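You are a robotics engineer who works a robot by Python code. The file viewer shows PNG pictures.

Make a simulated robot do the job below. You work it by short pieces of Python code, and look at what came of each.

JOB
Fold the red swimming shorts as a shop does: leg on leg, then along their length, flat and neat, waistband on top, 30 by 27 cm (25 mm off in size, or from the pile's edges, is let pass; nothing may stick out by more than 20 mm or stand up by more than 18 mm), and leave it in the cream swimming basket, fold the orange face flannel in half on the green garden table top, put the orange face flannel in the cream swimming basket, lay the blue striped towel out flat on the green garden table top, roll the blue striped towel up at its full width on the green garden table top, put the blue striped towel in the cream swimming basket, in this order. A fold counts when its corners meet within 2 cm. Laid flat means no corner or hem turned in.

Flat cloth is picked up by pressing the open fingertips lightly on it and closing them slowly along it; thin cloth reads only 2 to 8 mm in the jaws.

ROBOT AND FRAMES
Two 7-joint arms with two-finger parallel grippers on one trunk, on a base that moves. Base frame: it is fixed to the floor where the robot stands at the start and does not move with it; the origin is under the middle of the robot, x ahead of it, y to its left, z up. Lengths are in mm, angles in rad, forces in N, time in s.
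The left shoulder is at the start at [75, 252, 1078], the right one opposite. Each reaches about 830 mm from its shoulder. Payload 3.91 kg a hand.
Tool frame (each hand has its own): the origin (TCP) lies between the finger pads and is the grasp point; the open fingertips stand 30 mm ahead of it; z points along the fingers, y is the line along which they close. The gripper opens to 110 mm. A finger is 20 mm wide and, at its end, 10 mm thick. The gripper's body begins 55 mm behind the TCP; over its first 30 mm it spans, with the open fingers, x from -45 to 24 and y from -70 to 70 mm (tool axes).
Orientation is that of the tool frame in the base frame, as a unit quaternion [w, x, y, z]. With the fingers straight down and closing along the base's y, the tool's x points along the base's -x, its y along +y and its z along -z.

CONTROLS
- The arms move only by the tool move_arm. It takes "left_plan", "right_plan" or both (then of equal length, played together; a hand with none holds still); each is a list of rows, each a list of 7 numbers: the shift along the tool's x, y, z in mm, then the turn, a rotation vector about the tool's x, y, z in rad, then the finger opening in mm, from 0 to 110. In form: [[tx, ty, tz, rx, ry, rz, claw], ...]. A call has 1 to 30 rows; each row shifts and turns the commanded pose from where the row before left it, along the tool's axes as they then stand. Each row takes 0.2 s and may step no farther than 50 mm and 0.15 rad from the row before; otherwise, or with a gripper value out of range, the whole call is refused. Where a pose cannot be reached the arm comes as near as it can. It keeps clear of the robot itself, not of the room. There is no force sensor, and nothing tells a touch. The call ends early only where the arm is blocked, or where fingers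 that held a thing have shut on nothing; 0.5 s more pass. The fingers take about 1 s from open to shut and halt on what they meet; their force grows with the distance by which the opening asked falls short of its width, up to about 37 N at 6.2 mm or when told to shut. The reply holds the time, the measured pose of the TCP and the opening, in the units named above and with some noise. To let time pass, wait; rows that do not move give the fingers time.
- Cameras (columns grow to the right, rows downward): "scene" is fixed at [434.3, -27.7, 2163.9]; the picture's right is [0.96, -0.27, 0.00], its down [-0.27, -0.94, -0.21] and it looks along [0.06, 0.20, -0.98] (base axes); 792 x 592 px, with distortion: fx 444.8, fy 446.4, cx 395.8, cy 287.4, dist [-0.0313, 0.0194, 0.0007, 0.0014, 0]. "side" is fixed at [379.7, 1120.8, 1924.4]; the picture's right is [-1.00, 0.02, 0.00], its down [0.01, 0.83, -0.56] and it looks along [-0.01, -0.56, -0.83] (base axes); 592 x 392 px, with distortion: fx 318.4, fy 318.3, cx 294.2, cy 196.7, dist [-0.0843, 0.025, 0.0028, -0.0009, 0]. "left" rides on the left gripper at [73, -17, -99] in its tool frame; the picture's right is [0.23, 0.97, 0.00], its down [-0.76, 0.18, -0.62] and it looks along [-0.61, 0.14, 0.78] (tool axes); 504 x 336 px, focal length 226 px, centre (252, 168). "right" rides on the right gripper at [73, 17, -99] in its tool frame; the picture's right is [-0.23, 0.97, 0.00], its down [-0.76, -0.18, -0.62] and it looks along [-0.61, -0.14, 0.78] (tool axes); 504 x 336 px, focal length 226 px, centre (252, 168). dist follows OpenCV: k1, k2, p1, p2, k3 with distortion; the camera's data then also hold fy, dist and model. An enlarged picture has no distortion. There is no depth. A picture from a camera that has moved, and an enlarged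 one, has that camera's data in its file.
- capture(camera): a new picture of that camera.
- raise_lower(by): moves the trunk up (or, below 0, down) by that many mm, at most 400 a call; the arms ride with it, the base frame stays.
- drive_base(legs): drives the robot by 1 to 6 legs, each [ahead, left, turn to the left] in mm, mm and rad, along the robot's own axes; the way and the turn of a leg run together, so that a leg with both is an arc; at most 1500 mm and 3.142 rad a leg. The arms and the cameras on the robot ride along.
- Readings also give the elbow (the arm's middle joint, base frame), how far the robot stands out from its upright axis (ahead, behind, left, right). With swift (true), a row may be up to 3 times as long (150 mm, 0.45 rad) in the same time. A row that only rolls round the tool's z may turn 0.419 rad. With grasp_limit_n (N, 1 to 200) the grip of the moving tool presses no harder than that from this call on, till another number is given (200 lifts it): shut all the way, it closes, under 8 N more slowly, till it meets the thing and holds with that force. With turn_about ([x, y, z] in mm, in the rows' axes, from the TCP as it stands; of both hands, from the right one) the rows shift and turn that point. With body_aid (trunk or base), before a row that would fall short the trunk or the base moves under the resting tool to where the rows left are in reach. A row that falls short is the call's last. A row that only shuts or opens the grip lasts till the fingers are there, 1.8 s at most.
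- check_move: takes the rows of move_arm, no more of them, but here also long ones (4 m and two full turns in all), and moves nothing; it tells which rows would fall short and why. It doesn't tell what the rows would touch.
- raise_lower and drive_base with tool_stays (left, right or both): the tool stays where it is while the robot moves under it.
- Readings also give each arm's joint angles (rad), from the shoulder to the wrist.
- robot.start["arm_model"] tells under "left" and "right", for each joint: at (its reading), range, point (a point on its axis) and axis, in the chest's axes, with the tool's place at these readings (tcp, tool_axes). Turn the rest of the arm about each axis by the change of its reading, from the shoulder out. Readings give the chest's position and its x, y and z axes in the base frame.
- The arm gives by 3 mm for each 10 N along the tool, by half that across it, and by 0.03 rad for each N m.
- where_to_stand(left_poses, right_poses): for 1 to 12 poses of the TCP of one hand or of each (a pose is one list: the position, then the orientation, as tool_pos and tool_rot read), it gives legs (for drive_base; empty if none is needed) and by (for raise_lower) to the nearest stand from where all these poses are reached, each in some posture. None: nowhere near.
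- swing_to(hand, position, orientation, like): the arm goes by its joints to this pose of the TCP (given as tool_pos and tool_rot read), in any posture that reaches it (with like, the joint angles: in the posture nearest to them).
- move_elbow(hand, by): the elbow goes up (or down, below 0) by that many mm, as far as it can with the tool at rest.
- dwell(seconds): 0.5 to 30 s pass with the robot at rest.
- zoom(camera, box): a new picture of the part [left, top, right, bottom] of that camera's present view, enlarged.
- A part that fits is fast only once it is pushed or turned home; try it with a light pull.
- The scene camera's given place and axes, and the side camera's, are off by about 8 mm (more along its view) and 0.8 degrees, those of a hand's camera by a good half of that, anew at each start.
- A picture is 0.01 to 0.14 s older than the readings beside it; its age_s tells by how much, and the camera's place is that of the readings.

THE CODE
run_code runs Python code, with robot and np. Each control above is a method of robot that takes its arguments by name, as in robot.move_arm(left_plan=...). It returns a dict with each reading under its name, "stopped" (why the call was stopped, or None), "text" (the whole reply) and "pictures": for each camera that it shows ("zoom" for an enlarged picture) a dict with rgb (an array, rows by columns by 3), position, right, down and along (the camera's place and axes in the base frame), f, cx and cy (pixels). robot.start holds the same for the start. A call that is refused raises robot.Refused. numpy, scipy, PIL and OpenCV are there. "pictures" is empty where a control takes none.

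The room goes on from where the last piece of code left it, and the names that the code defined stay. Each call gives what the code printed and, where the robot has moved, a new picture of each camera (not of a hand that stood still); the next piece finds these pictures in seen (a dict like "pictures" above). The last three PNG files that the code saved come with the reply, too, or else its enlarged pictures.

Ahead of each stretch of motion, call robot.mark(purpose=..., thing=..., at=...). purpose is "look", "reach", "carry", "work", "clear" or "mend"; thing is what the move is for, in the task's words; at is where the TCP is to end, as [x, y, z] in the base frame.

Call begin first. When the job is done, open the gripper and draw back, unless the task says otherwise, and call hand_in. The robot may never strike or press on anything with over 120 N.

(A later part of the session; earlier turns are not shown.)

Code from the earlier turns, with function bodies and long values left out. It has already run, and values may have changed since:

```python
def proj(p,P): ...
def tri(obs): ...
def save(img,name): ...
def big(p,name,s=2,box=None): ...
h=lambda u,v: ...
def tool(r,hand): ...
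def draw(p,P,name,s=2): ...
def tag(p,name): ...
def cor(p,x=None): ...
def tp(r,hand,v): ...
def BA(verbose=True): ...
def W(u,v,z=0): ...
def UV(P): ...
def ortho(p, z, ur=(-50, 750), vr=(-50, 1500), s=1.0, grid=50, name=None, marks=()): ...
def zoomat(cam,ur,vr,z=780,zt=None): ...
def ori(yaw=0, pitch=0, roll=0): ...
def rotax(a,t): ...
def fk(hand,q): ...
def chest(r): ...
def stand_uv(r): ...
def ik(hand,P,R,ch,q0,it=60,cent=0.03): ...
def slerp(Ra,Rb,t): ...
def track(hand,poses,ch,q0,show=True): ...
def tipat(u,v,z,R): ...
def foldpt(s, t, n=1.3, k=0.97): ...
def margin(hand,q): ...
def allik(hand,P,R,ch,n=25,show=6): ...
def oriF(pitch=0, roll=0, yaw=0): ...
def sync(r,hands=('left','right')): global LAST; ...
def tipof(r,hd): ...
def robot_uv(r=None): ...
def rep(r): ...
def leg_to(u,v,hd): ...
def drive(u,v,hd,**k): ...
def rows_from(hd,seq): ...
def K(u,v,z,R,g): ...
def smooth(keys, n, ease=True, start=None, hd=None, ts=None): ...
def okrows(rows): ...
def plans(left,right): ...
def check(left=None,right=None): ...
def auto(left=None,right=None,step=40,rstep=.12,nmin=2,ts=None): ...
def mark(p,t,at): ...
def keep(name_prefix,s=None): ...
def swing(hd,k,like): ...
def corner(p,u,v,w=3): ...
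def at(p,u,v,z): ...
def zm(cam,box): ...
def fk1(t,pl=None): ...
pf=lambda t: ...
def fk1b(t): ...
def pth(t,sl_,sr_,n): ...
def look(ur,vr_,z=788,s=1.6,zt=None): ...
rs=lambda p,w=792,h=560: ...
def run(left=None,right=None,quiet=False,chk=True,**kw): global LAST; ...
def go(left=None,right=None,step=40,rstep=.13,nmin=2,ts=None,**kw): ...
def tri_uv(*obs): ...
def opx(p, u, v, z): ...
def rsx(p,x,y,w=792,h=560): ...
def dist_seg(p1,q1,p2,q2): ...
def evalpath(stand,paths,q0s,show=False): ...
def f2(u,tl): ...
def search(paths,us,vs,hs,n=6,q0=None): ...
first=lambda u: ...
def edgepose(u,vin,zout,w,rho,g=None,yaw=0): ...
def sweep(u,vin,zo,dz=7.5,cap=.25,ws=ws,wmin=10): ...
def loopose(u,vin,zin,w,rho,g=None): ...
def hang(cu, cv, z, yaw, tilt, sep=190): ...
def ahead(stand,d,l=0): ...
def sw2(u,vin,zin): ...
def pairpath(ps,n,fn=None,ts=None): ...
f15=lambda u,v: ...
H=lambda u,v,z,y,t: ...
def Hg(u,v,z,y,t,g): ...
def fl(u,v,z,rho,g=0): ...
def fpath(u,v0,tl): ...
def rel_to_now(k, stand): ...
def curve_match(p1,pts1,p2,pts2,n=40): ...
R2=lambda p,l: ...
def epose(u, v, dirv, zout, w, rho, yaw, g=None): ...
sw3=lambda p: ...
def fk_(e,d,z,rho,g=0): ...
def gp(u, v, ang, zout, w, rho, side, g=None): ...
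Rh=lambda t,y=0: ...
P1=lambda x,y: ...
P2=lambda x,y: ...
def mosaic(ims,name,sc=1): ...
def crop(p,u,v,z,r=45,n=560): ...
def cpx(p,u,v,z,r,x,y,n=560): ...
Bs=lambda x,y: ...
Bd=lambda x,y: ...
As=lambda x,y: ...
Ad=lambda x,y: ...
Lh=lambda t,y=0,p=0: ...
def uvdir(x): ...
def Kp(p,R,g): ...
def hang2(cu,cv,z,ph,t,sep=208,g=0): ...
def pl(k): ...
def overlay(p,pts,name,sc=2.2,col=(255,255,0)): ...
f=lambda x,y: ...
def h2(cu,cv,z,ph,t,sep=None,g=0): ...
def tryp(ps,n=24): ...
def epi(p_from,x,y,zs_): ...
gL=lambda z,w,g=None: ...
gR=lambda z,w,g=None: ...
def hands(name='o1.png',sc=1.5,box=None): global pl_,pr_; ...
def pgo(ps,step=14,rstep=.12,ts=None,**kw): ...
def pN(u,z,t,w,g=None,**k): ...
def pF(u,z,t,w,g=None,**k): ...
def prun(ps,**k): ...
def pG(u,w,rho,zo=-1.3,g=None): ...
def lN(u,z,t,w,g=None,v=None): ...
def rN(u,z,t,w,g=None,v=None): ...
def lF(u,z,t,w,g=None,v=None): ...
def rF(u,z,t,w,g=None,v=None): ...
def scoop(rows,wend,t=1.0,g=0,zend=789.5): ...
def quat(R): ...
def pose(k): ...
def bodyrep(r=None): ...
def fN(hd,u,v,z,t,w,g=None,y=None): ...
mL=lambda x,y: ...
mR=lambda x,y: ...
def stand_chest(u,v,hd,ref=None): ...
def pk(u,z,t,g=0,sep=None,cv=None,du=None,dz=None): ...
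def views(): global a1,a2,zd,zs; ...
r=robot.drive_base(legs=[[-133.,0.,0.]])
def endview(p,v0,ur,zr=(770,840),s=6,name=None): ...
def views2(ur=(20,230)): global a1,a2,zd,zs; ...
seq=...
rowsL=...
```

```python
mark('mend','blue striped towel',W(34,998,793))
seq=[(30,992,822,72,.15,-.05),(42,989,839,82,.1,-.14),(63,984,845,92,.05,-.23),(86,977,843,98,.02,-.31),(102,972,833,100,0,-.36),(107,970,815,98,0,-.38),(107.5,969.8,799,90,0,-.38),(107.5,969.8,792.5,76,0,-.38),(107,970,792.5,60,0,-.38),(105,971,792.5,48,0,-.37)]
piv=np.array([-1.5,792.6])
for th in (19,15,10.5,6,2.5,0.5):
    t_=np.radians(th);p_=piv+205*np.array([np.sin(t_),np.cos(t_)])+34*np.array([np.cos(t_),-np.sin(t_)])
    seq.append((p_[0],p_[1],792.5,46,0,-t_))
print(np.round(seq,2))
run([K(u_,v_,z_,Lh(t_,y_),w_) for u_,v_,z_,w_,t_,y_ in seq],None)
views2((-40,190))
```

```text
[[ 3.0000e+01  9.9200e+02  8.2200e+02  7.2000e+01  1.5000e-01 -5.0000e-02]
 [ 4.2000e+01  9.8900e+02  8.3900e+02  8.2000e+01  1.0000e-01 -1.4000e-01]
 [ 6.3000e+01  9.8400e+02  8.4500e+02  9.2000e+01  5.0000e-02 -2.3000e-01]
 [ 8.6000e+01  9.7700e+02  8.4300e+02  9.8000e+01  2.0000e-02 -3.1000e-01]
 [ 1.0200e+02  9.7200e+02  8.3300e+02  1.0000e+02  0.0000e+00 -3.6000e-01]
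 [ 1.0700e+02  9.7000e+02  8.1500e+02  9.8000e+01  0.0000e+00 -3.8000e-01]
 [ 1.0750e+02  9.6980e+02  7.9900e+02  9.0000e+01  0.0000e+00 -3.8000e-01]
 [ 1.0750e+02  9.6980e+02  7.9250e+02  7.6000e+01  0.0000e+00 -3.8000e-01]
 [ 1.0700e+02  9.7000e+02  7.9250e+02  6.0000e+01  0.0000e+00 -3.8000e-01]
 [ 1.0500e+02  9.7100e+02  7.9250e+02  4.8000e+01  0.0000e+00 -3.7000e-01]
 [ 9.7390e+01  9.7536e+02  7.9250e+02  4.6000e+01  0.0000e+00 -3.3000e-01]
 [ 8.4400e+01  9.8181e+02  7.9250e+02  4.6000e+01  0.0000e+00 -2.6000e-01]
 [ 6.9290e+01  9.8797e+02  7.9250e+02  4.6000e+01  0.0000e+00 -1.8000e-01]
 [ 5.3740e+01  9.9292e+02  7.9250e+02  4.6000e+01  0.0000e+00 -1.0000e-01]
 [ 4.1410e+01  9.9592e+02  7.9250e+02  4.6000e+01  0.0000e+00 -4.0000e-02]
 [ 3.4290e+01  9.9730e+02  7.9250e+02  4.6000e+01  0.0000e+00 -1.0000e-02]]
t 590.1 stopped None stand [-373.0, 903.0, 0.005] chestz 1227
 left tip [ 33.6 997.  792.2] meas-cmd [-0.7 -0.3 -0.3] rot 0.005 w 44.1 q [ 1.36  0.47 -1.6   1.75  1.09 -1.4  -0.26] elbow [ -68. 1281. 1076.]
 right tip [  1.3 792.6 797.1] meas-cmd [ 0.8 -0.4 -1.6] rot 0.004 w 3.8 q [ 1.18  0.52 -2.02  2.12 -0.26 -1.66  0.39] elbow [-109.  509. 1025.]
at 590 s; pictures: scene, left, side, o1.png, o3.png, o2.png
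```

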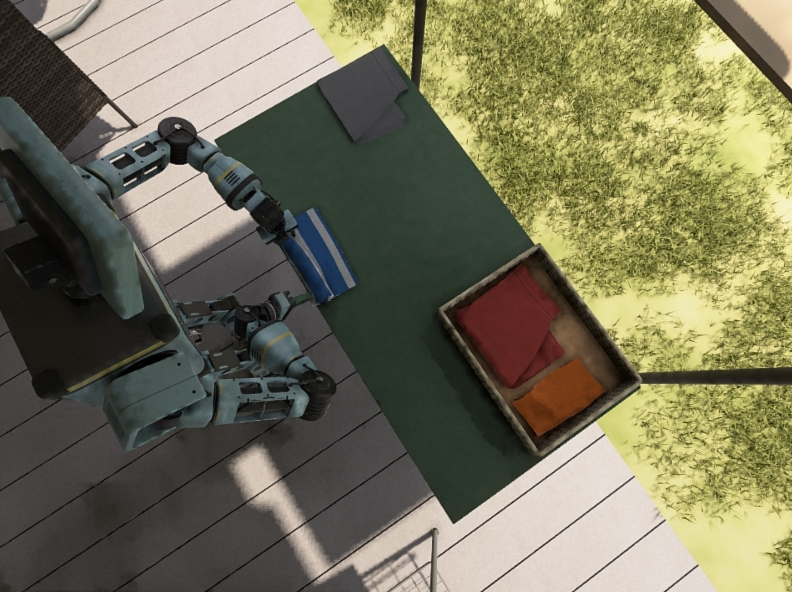

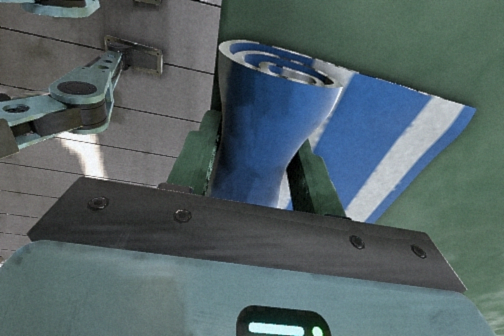

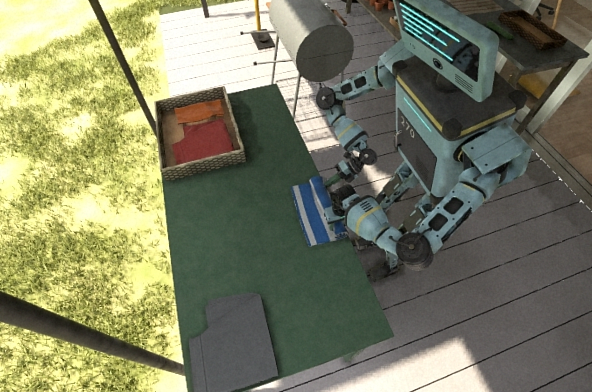

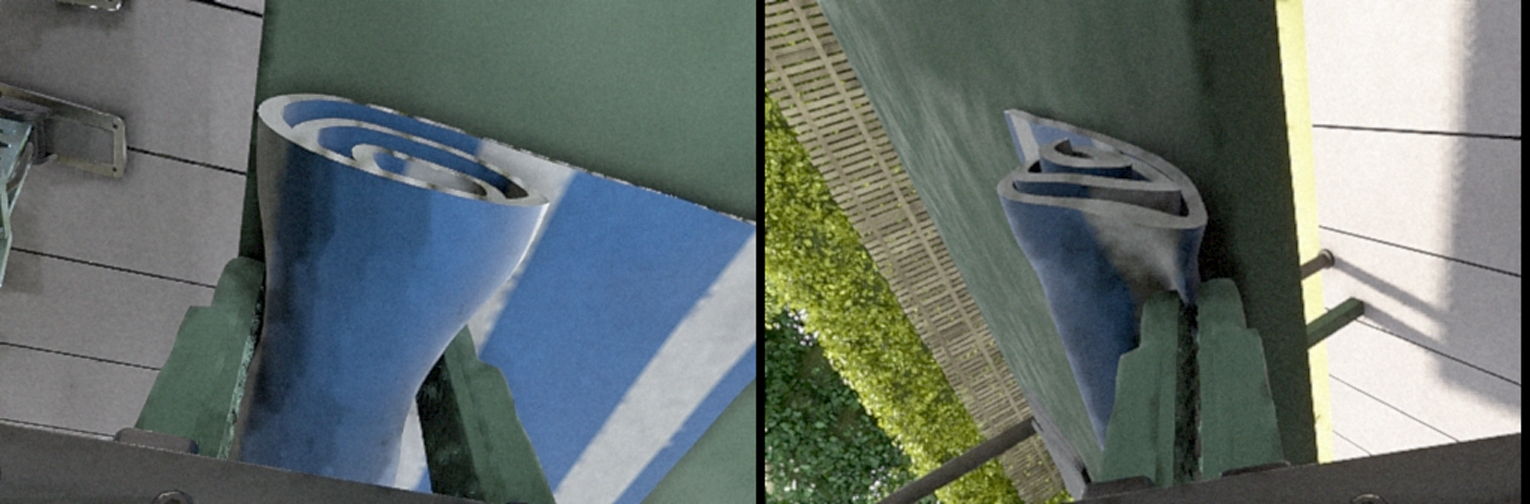

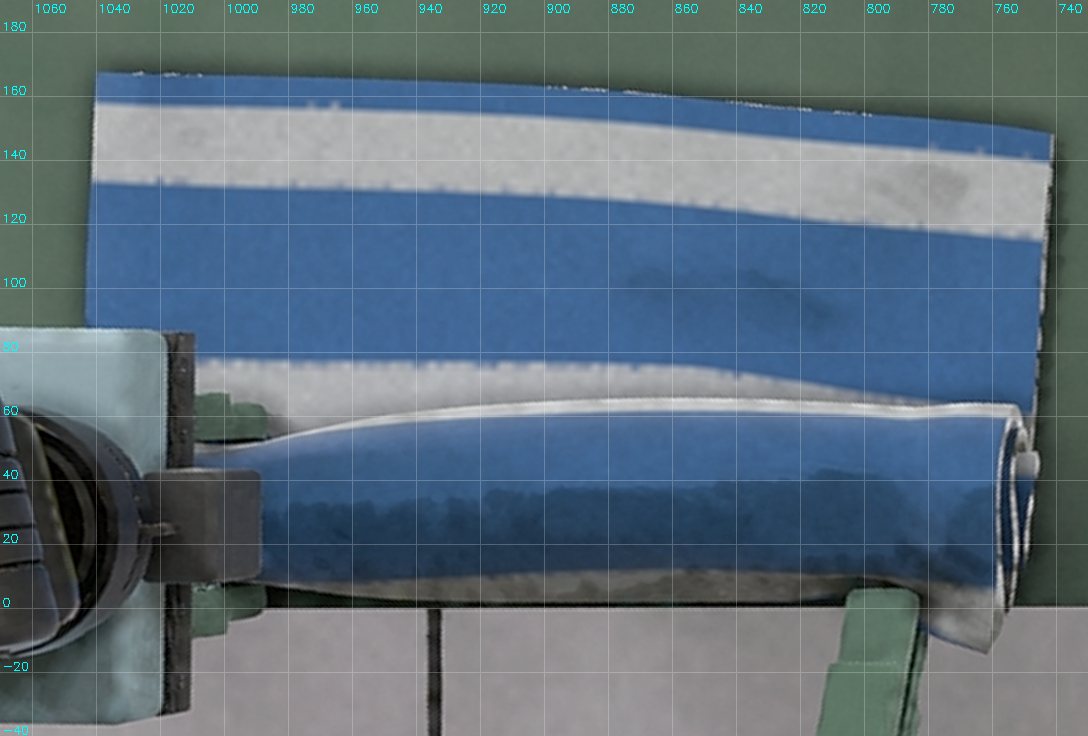

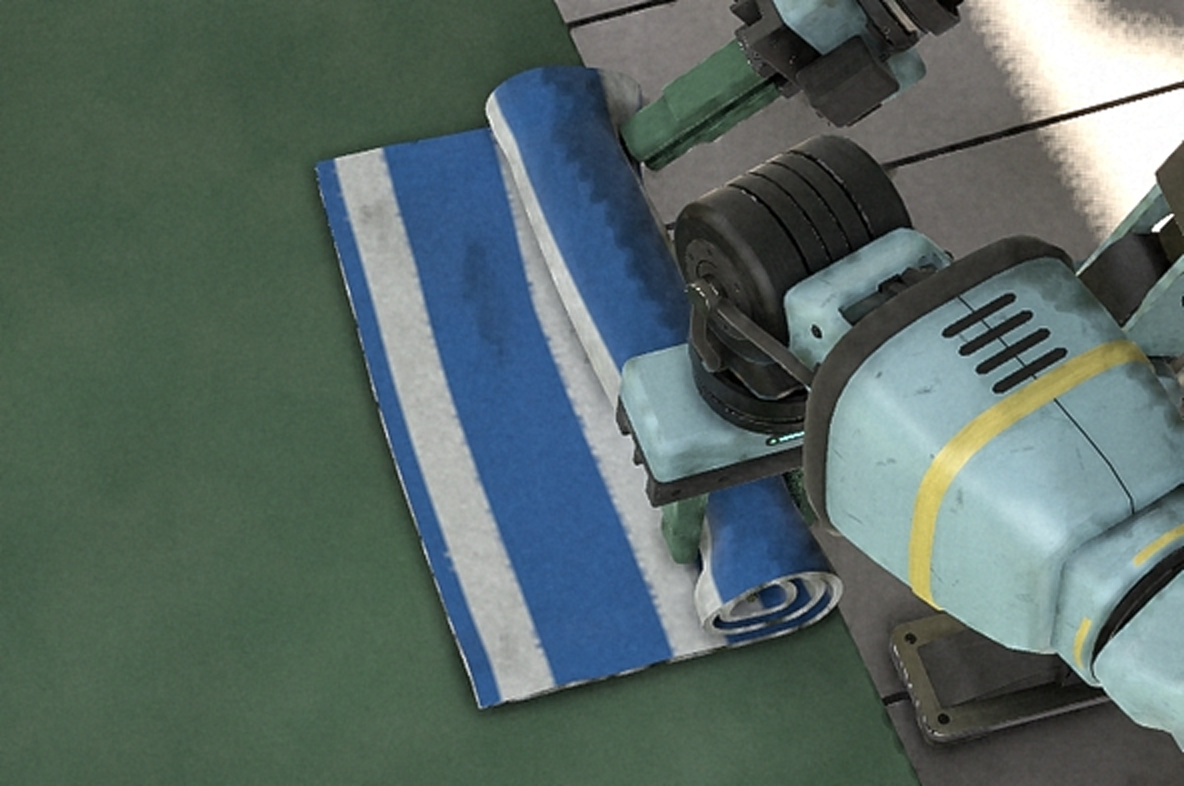

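```python
mark('work','blue striped towel',W(50,893,805))
vL=995;vR=795;SEP=200;CV=895
Lr=[];Rr=[]
for al,cu,w_,ang,tr in zip((.11,.25,.39,.5,.56),(37,44,51,57,60),(40,36,35,35,35),(192,182,172,164,160),(.86,.75,.64,.55,.5)):
    Lr.append(K(cu-16.5*np.sin(al),997,max(792.5,789.5+(w_/2+10)*np.sin(al)),Lh(-al),w_))
    Rr.append(K(cu+35*np.cos(np.radians(ang)),793,810.5+al*5+35*np.sin(np.radians(ang)),Rh(tr),0))
run(Lr,Rr)
mark('reach','blue striped towel',W(24,895,822))
Lr=[lF(*x,v=v_) for x,v_ in zip([(76,795.5,-.48,50),(89,797,-.36,68),(100,802,-.22,84),(103,816,-.08,88),(99,832,.06,86),(88,843,.2,82),(74,847,.33,78),(63,846,.46,77),(58,843,.57,78)],np.linspace(997,995,9))]
Rr=[K(27.5,793,825.5,Rh(.5),0),K(27.5,793,825.5,Rh(.5),0)]+[rF(*x,v=v_) for x,v_ in zip([(29,831,.5,14),(32,838,.51,25),(37,844,.52,38),(44,848,.54,52),(51,849,.55,64),(56,847.5,.56,74),(58,845.3,.57,78)],np.linspace(793,795,7))]
run(Lr,Rr)
views2((-20,210))
```

```text
t 591.6 stopped None stand [-373.0, 903.0, 0.005] chestz 1227
 left tip [ 50.2 997.4 802.9] meas-cmd [-1.   0.4 -1.2] rot 0.003 w 34.3 q [ 1.38  0.23 -1.49  1.07  1.6  -1.7  -0.73] elbow [ -45. 1204. 1074.]
 right tip [ 28.4 793.  824.2] meas-cmd [ 1.2  0.  -1.1] rot 0.004 w 3.5 q [ 1.37  0.59 -1.77  2.14  0.47 -1.47  0.14] elbow [ -80.  492. 1082.]
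t 594.1 stopped None stand [-373.0, 903.0, 0.005] chestz 1226
 left tip [ 23.9 994.7 821.7] meas-cmd [-1.4 -0.4 -0.3] rot 0.006 w 77.7 q [ 1.34  0.52 -1.79  2.13  0.37 -1.52  0.19] elbow [ -80. 1296. 1067.]
 right tip [ 25.8 794.4 823.2] meas-cmd [ 0.7 -0.6 -1. ] rot 0.002 w 78.4 q [ 1.35  0.58 -1.8   2.16  0.37 -1.5   0.18] elbow [ -83.  493. 1074.]
at 594 s; pictures: scene, right, left, side, o1.png, o3.png, o2.png
```

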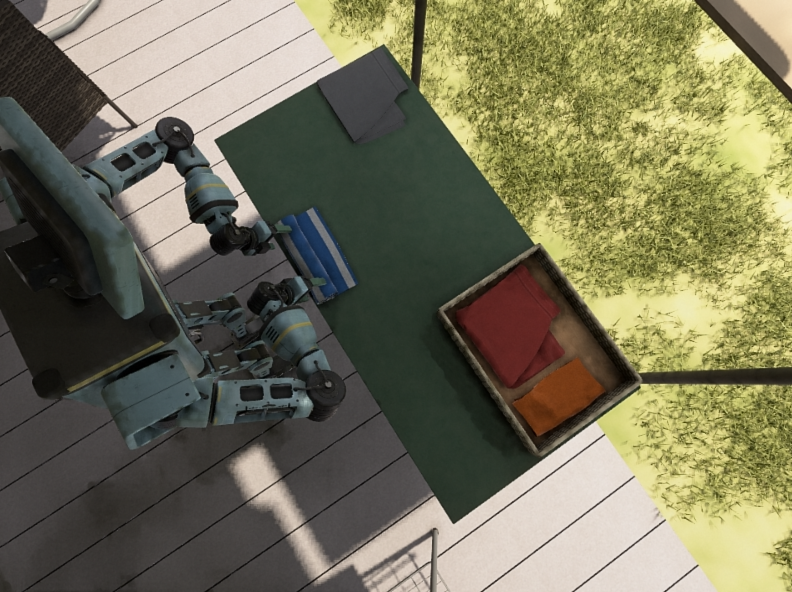

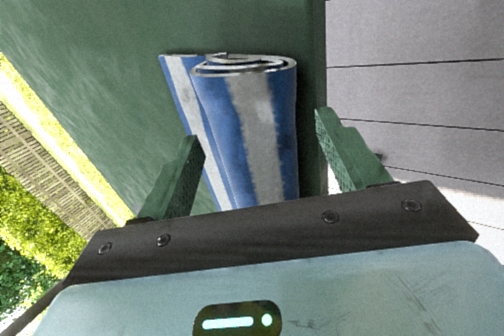

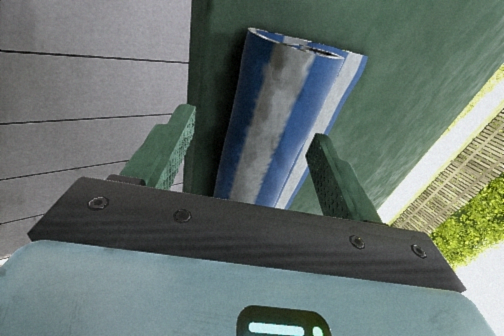

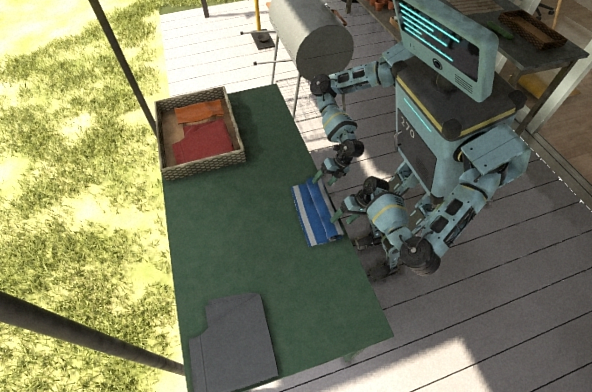

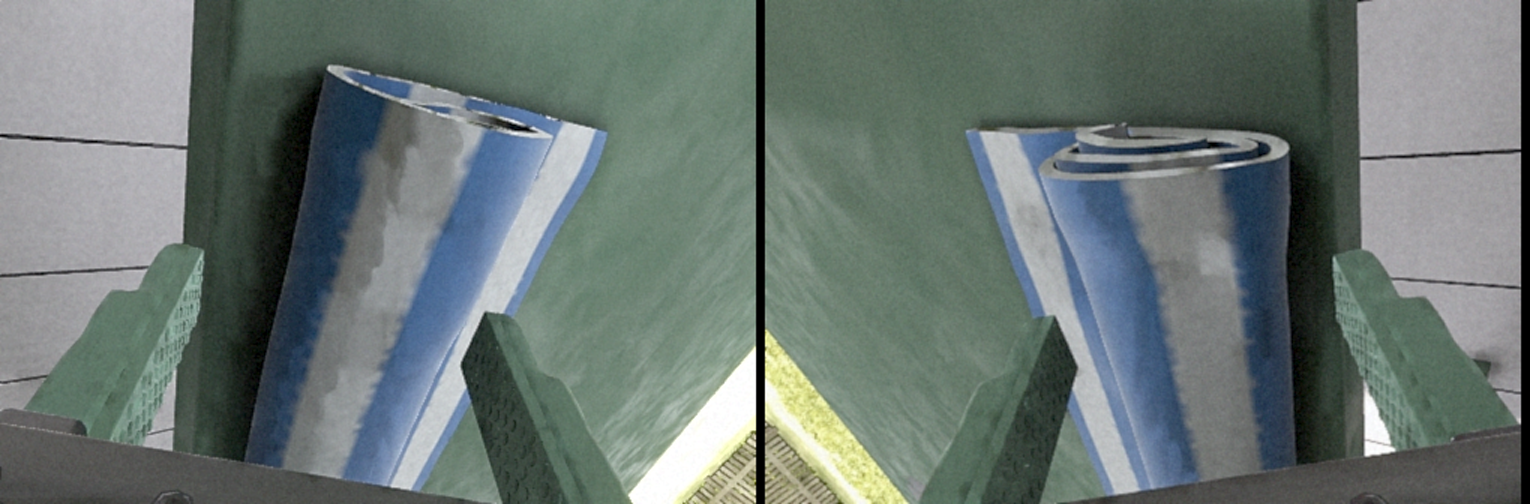

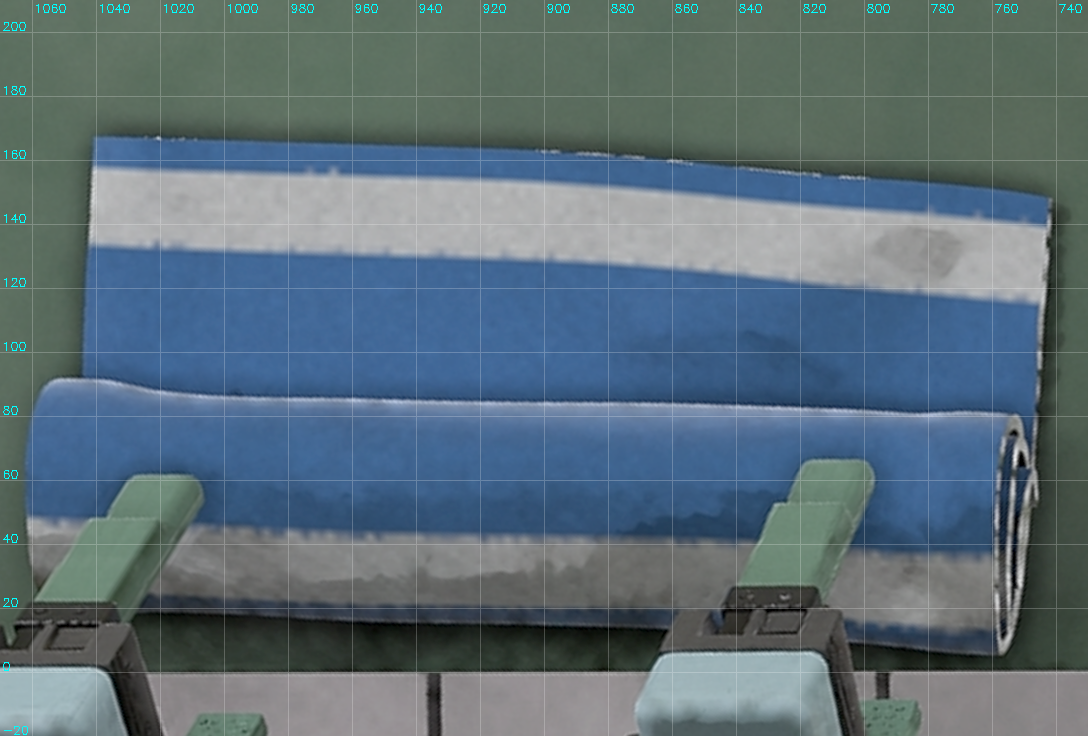

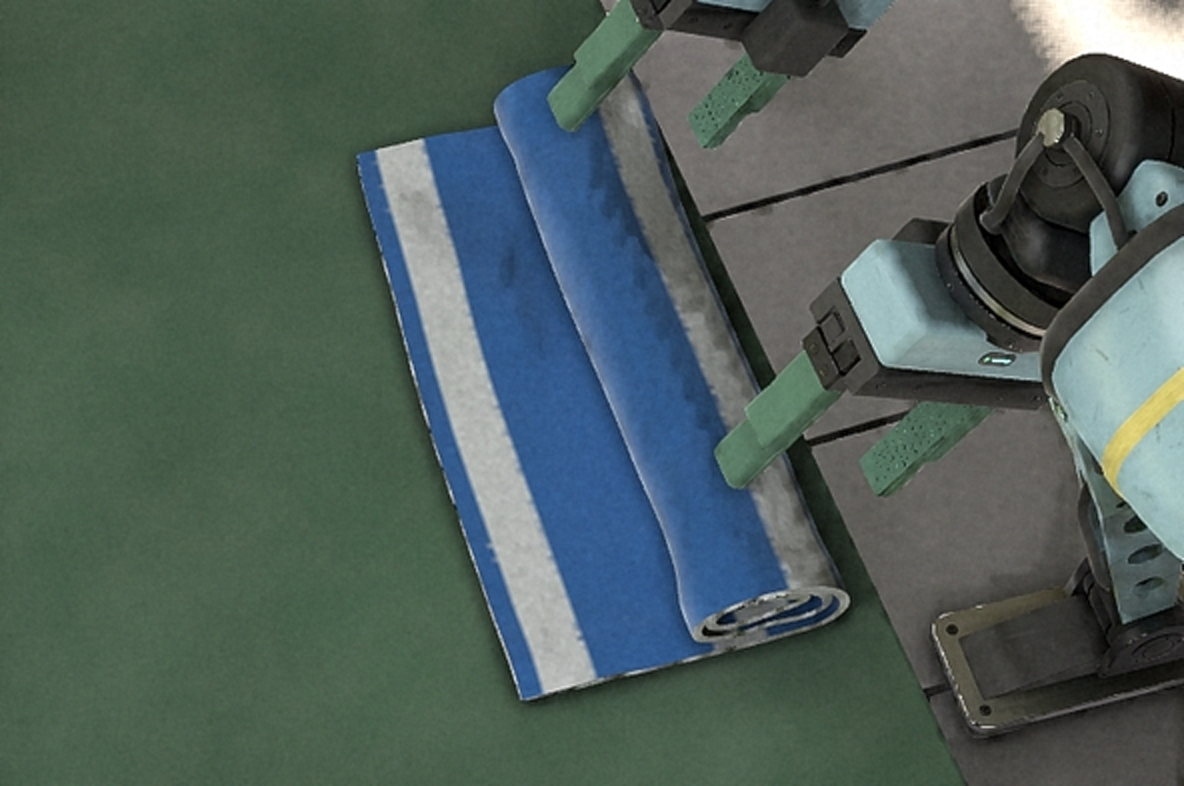

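```python
mark('work','blue striped towel',W(1,895,796))
prun([pF(*x[:4],du=x[4]) for x in [(52,835,.58,73,-4),(47,823,.6,69,-7),(45.5,810,.61,67,-8),(45,800,.62,66,-8),(44.5,795.5,.62,66,-8)]])
a1,a2=hands()
```

```text
t 595.5 stopped None stand [-373.0, 903.0, 0.005] chestz 1228
 left tip [ 17.6 994.6 778. ] meas-cmd [-0.4 -0.2  1.5] rot 0.016 w 66.1 q [ 1.25  0.5  -1.86  2.04  0.18 -1.46  0.24] elbow [ -94. 1292. 1042.]
 right tip [ 11.9 795.5 779.9] meas-cmd [1.9 0.5 1. ] rot 0.017 w 66.8 q [ 1.26  0.56 -1.88  2.09  0.17 -1.47  0.26] elbow [ -97.  501. 1047.]
at 595 s; pictures: scene, right, left, side, o1.png
```

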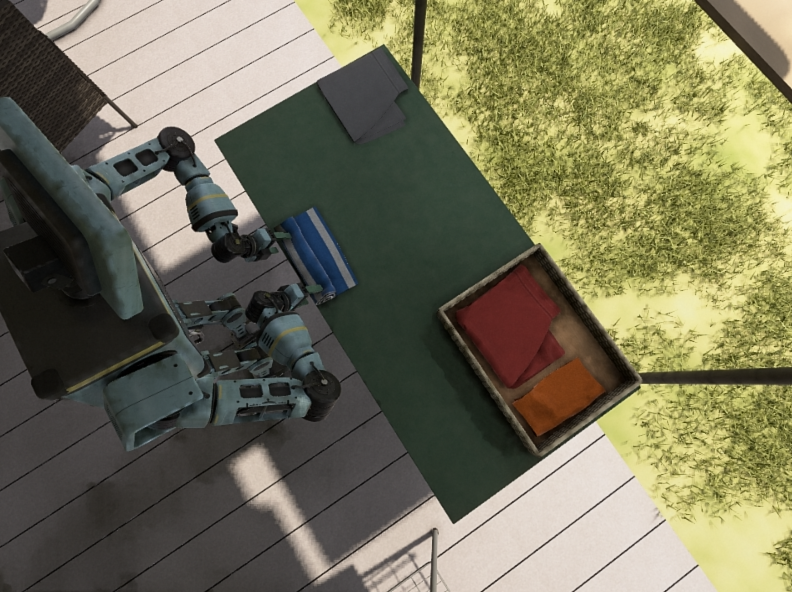

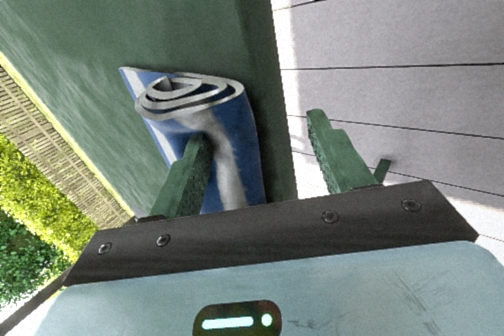

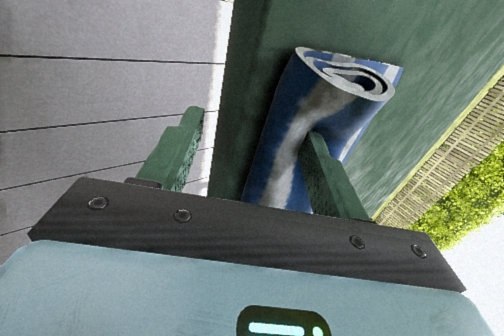

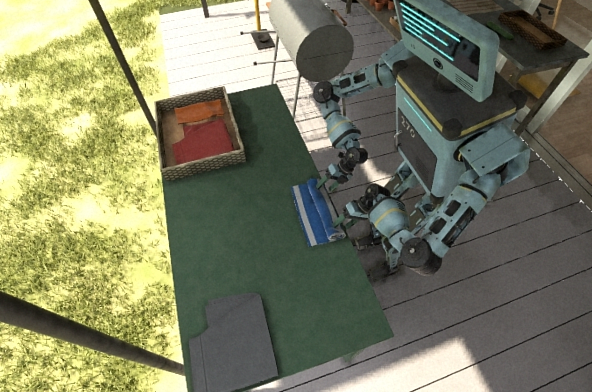

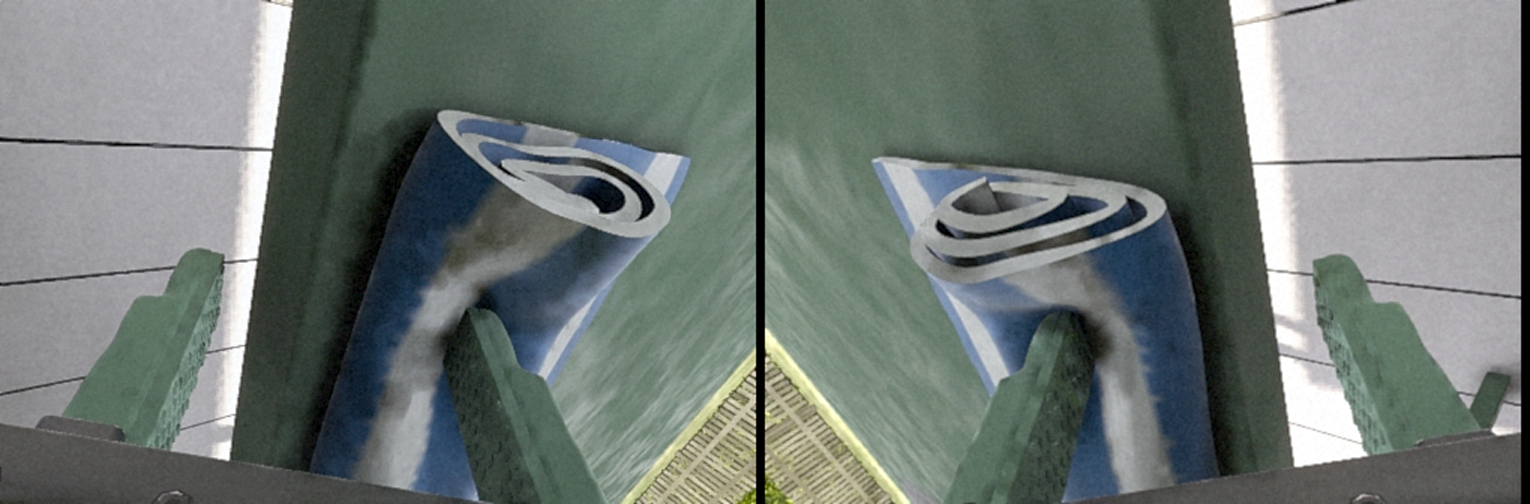

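```python
prun([pF(*x[:5],du=x[5]) for x in [(43.5,793,.63,65,None,-8),(37,793,.66,60,None,-7),(28,793,.72,53,None,-5),(18,793,.78,46,None,-3),(10.5,793,.83,41,None,-1.5),(6,793.5,.87,37,None,0),(5,795,.9,32,None,0),(4.5,797,.93,24,None,0),(4.5,799,.95,18,None,0),(4.5,801,.95,13,0,0),(4.5,801,.95,13,0,0)]])
views2((-40,190))
```

```text
t 598.4 stopped None stand [-373.0, 903.0, 0.005] chestz 1227
 left tip [-2.000e-01  9.939e+02  7.957e+02] meas-cmd [-1.  -1.1 -0.2] rot 0.005 w 10.1 q [ 1.17  0.46 -2.    2.08 -0.25 -1.68  0.37] elbow [-108. 1279. 1016.]
 right tip [  1.9 795.5 797.7] meas-cmd [ 1.1  0.4 -0.5] rot 0.007 w 10.5 q [ 1.18  0.52 -2.01  2.12 -0.27 -1.66  0.38] elbow [-108.  510. 1023.]
at 598 s; pictures: scene, right, left, side, o1.png, o3.png, o2.png
```

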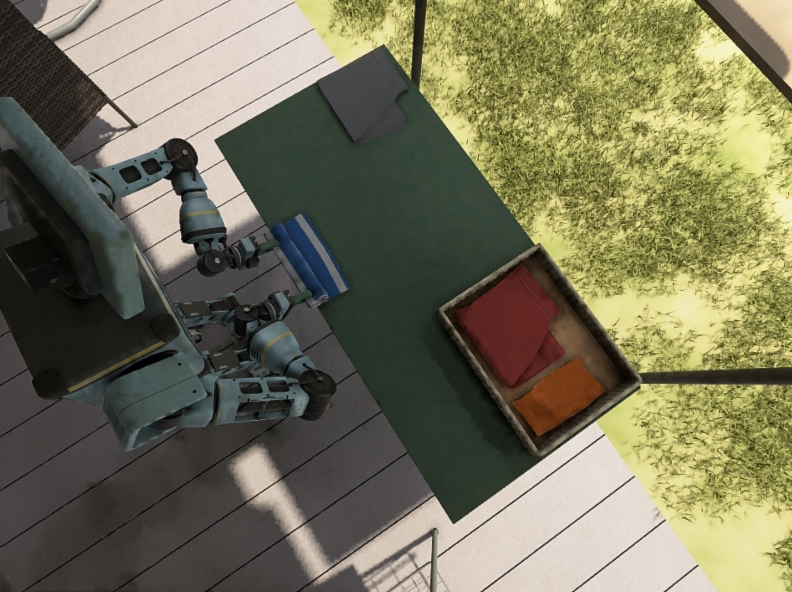

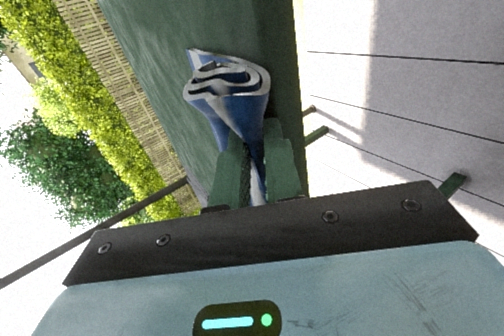

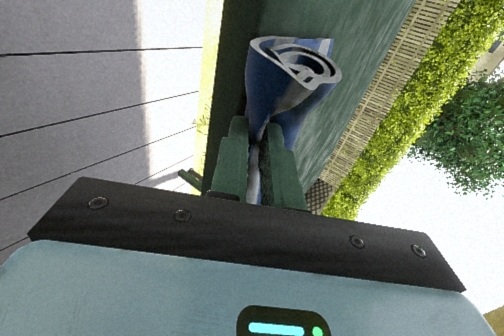

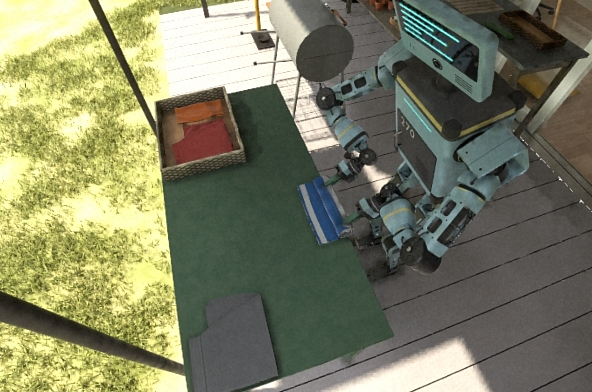

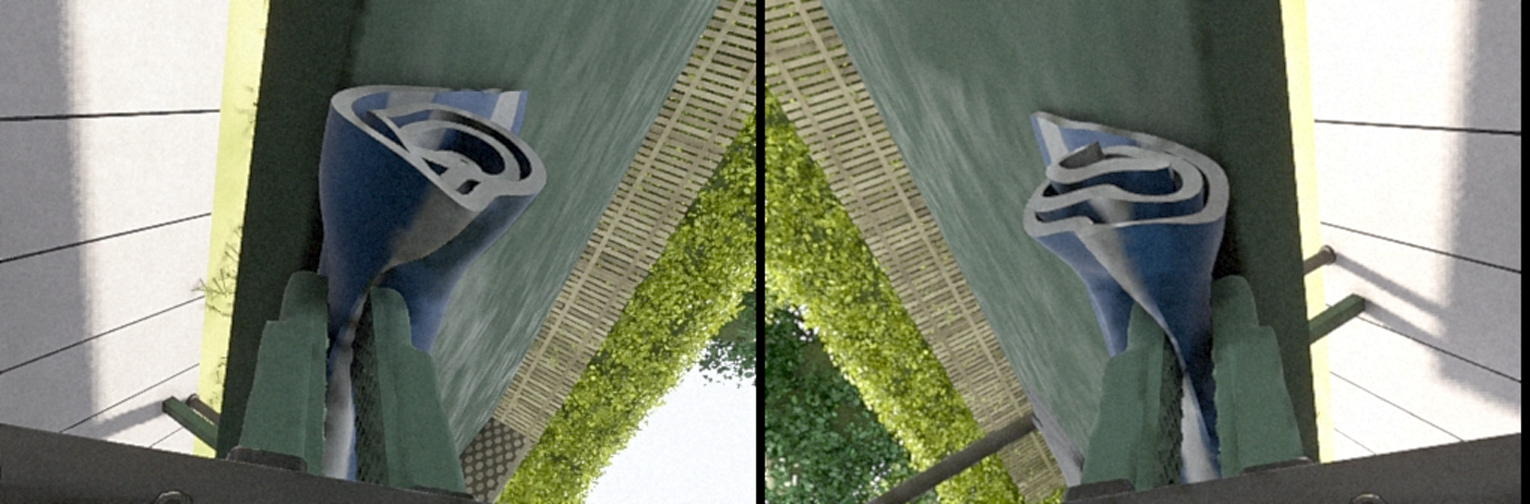

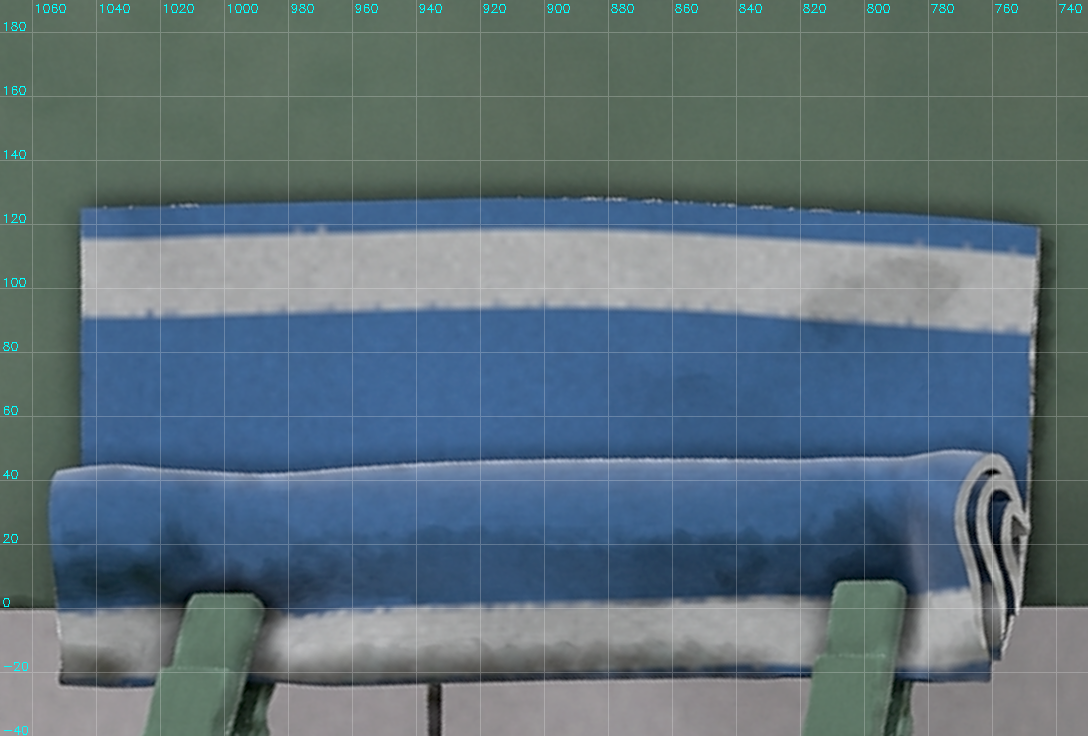

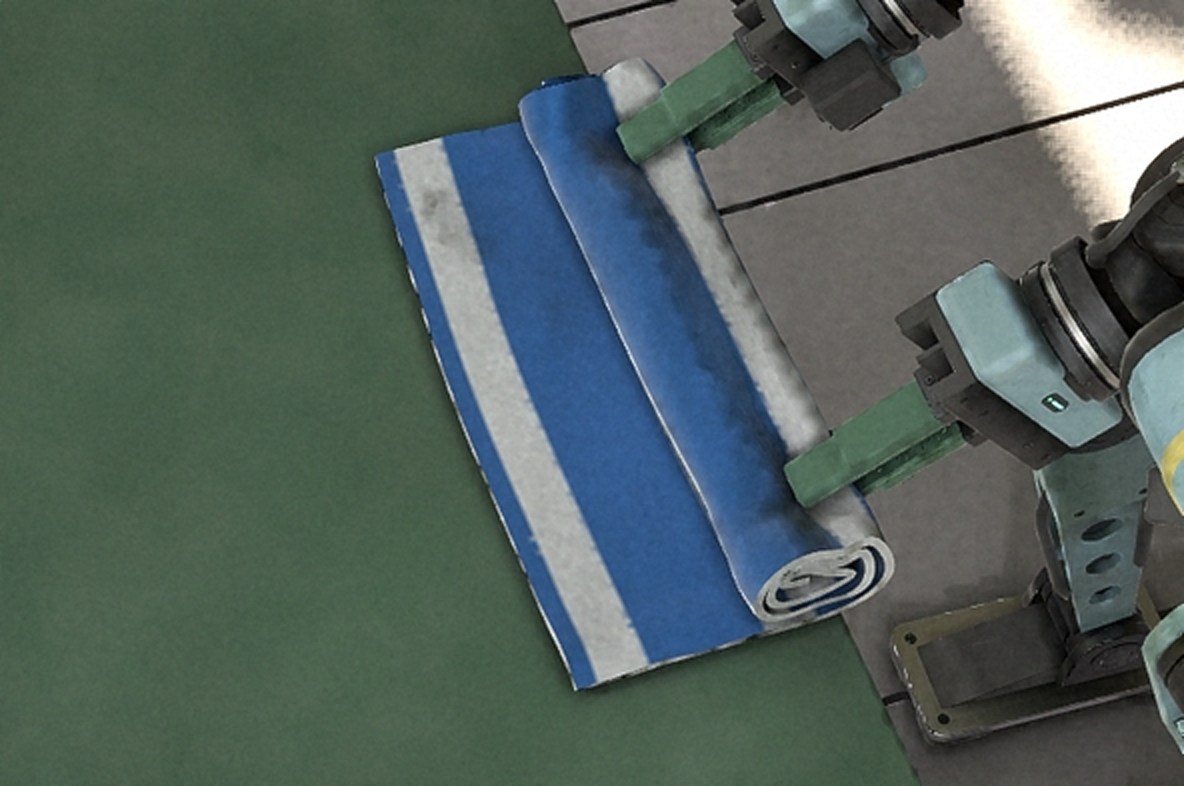

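```python
mark('work','blue striped towel',W(100,895,813))
ks=[(-9,806,.83,3),(-1,823,.52,3),(23,835,.15,2),(52,834,-.2,1),(79,825,-.44,0),(100,813,-.53,-1)]
pgo([pk(u_,z_,t_,du=du_) for u_,z_,t_,du_ in ks],step=18,rstep=.14,ts=[.14,.32,.52,.70,.86,1])
views2((-10,190))
```

```text
t 602.4 stopped None stand [-373.0, 903.0, 0.005] chestz 1227
 left tip [ 99.  993.6 813.2] meas-cmd [-1.  -1.1  0.2] rot 0.010 w 9.1 q [ 1.44  0.11 -1.47  0.78  1.58 -1.73 -0.89] elbow [ -34. 1162. 1089.]
 right tip [ 99.1 796.6 815.2] meas-cmd [ 0.1  1.4 -0.2] rot 0.005 w 9.8 q [ 1.45  0.17 -1.52  0.85  1.62 -1.71 -0.88] elbow [ -31.  625. 1094.]
at 602 s; pictures: scene, right, left, side, o1.png, o3.png, o2.png
```

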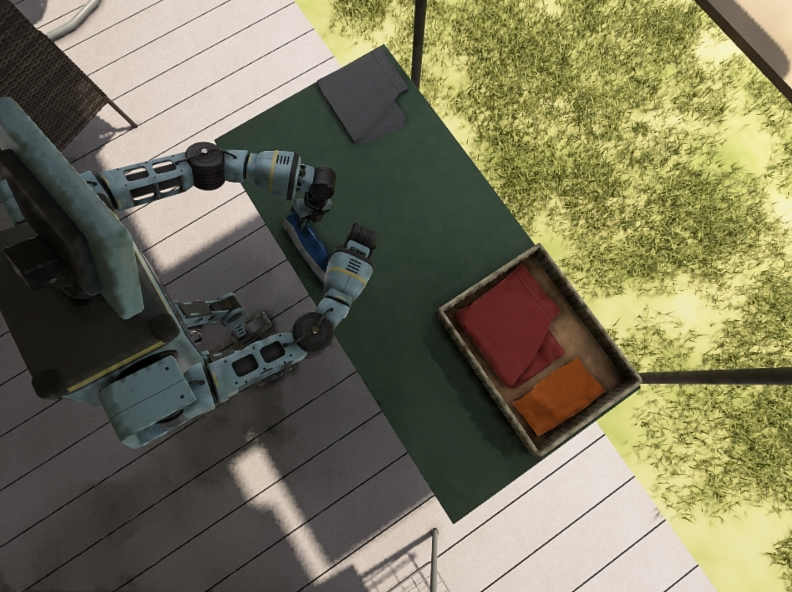

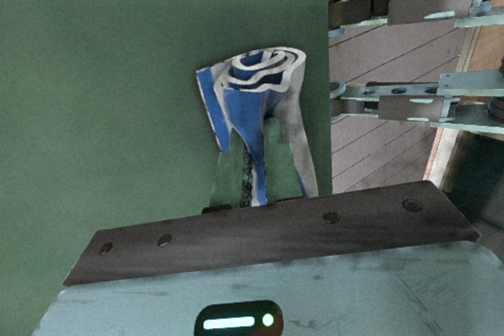

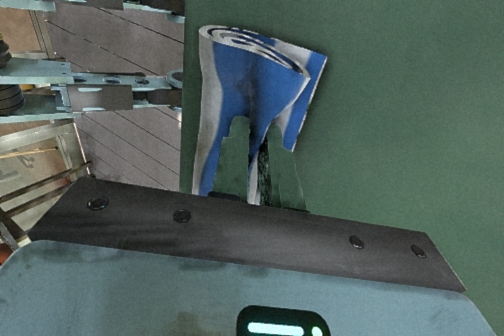

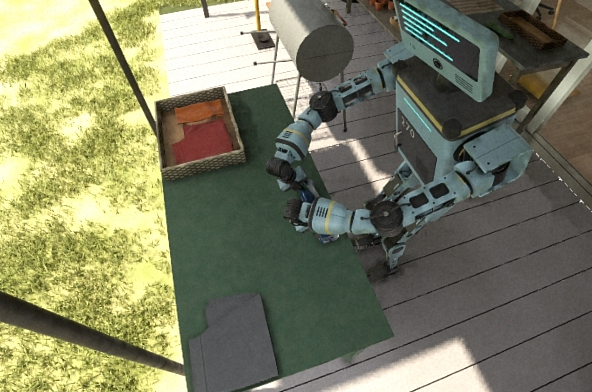

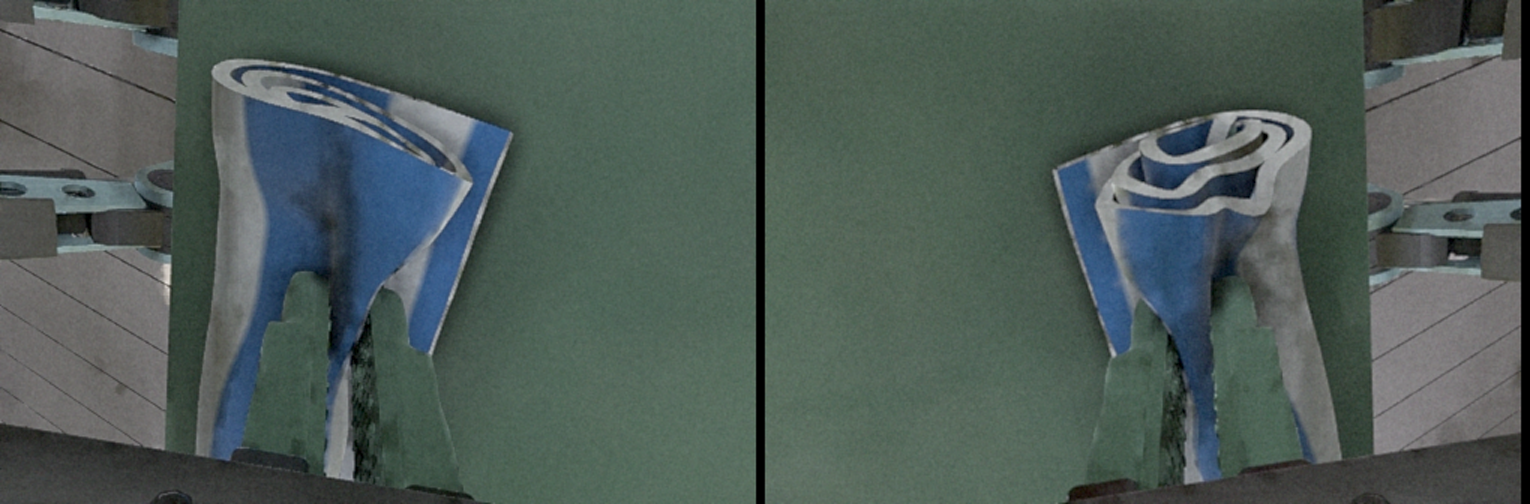

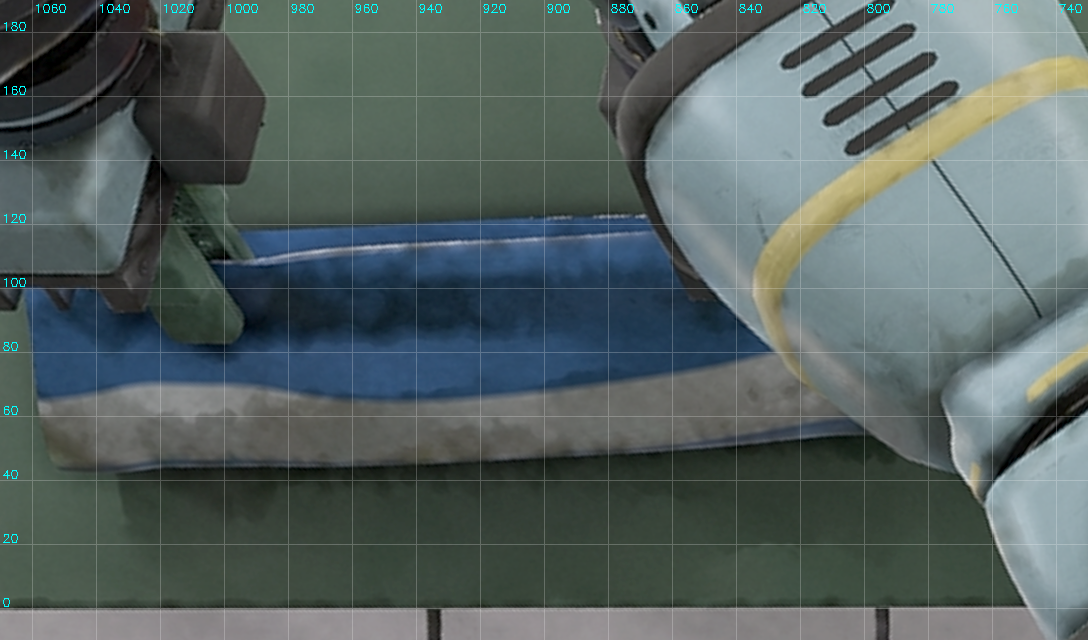

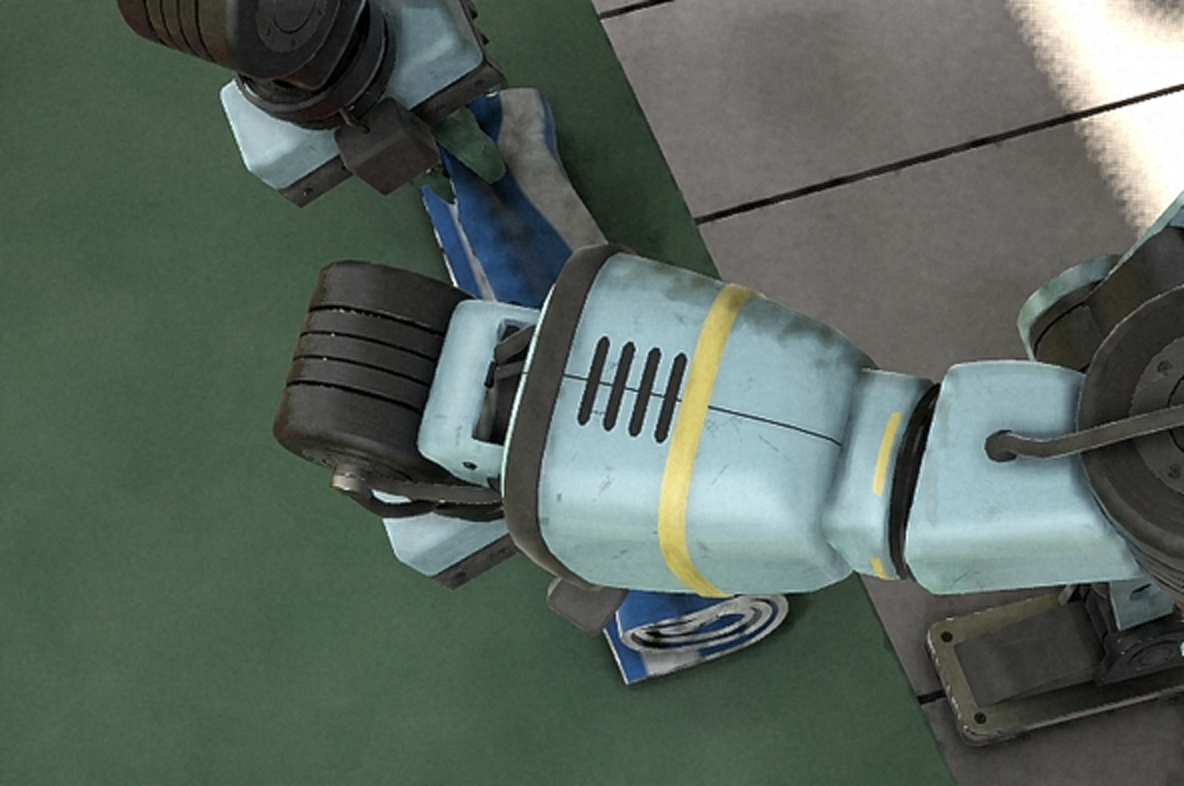

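```python
prun([pk(106,811.5,-.5,du=-3),pk(112,810,-.46,du=-6),pk(115,809,-.44,du=-8)],quiet=True)
mark('clear','blue striped towel',W(100,895,875))
seq=[(108,813,-.41,20,-8),(108,815.5,-.35,32,-8),(108,820,-.27,42,-8),(107,830,-.19,48,-8),(104,845,-.11,54,-7)]
ps=[pN(*s_[:4],du=s_[4]) for s_ in seq]
Lr=[p[0] for p in ps];Rr=[p[1] for p in ps]
kl=[K(105,1025,895,Lh(.05),54),K(40,1095,935,Lh(.2),54),K(-30,1150,955,Lh(.3),54)]
kr=[K(118,810,872,Rh(-.03),66),K(102,855,884,Rh(0),84),K(92,890,878,Rh(0),100)]
Lr+=smooth(kl,9,ease=False,start=Lr[-1],ts=[.28,.62,1]);Rr+=smooth(kr,9,ease=False,start=Rr[-1],ts=[.25,.62,1])
run(Lr,Rr)
r=robot.dwell(seconds=2);sync(r)
views2((0,200))
```

```text
CHECK: left hand would fall short: row 14 (row 14: joint 4 at its end (1 is at the shoulder); short by 5.0 mm and 0.0 rad; the last pose is in reach with the trunk moved by -250.0 mm; with body_aid the robot looks for a place from which the rows are in reach)
Traceback (most recent call last):
  File "code239", line 9, in <module>
    run(Lr,Rr)
    ~~~^^^^^^^
  File "code29", line 9, in run
    if 'every row is in reach' not in c_['text']: print('CHECK:',c_['text']);raise RuntimeError('check')
                                                                             ^^^^^^^^^^^^^^^^^^^^^^^^^^^
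RuntimeError: check
at 604 s; pictures: scene, right, left, side
```

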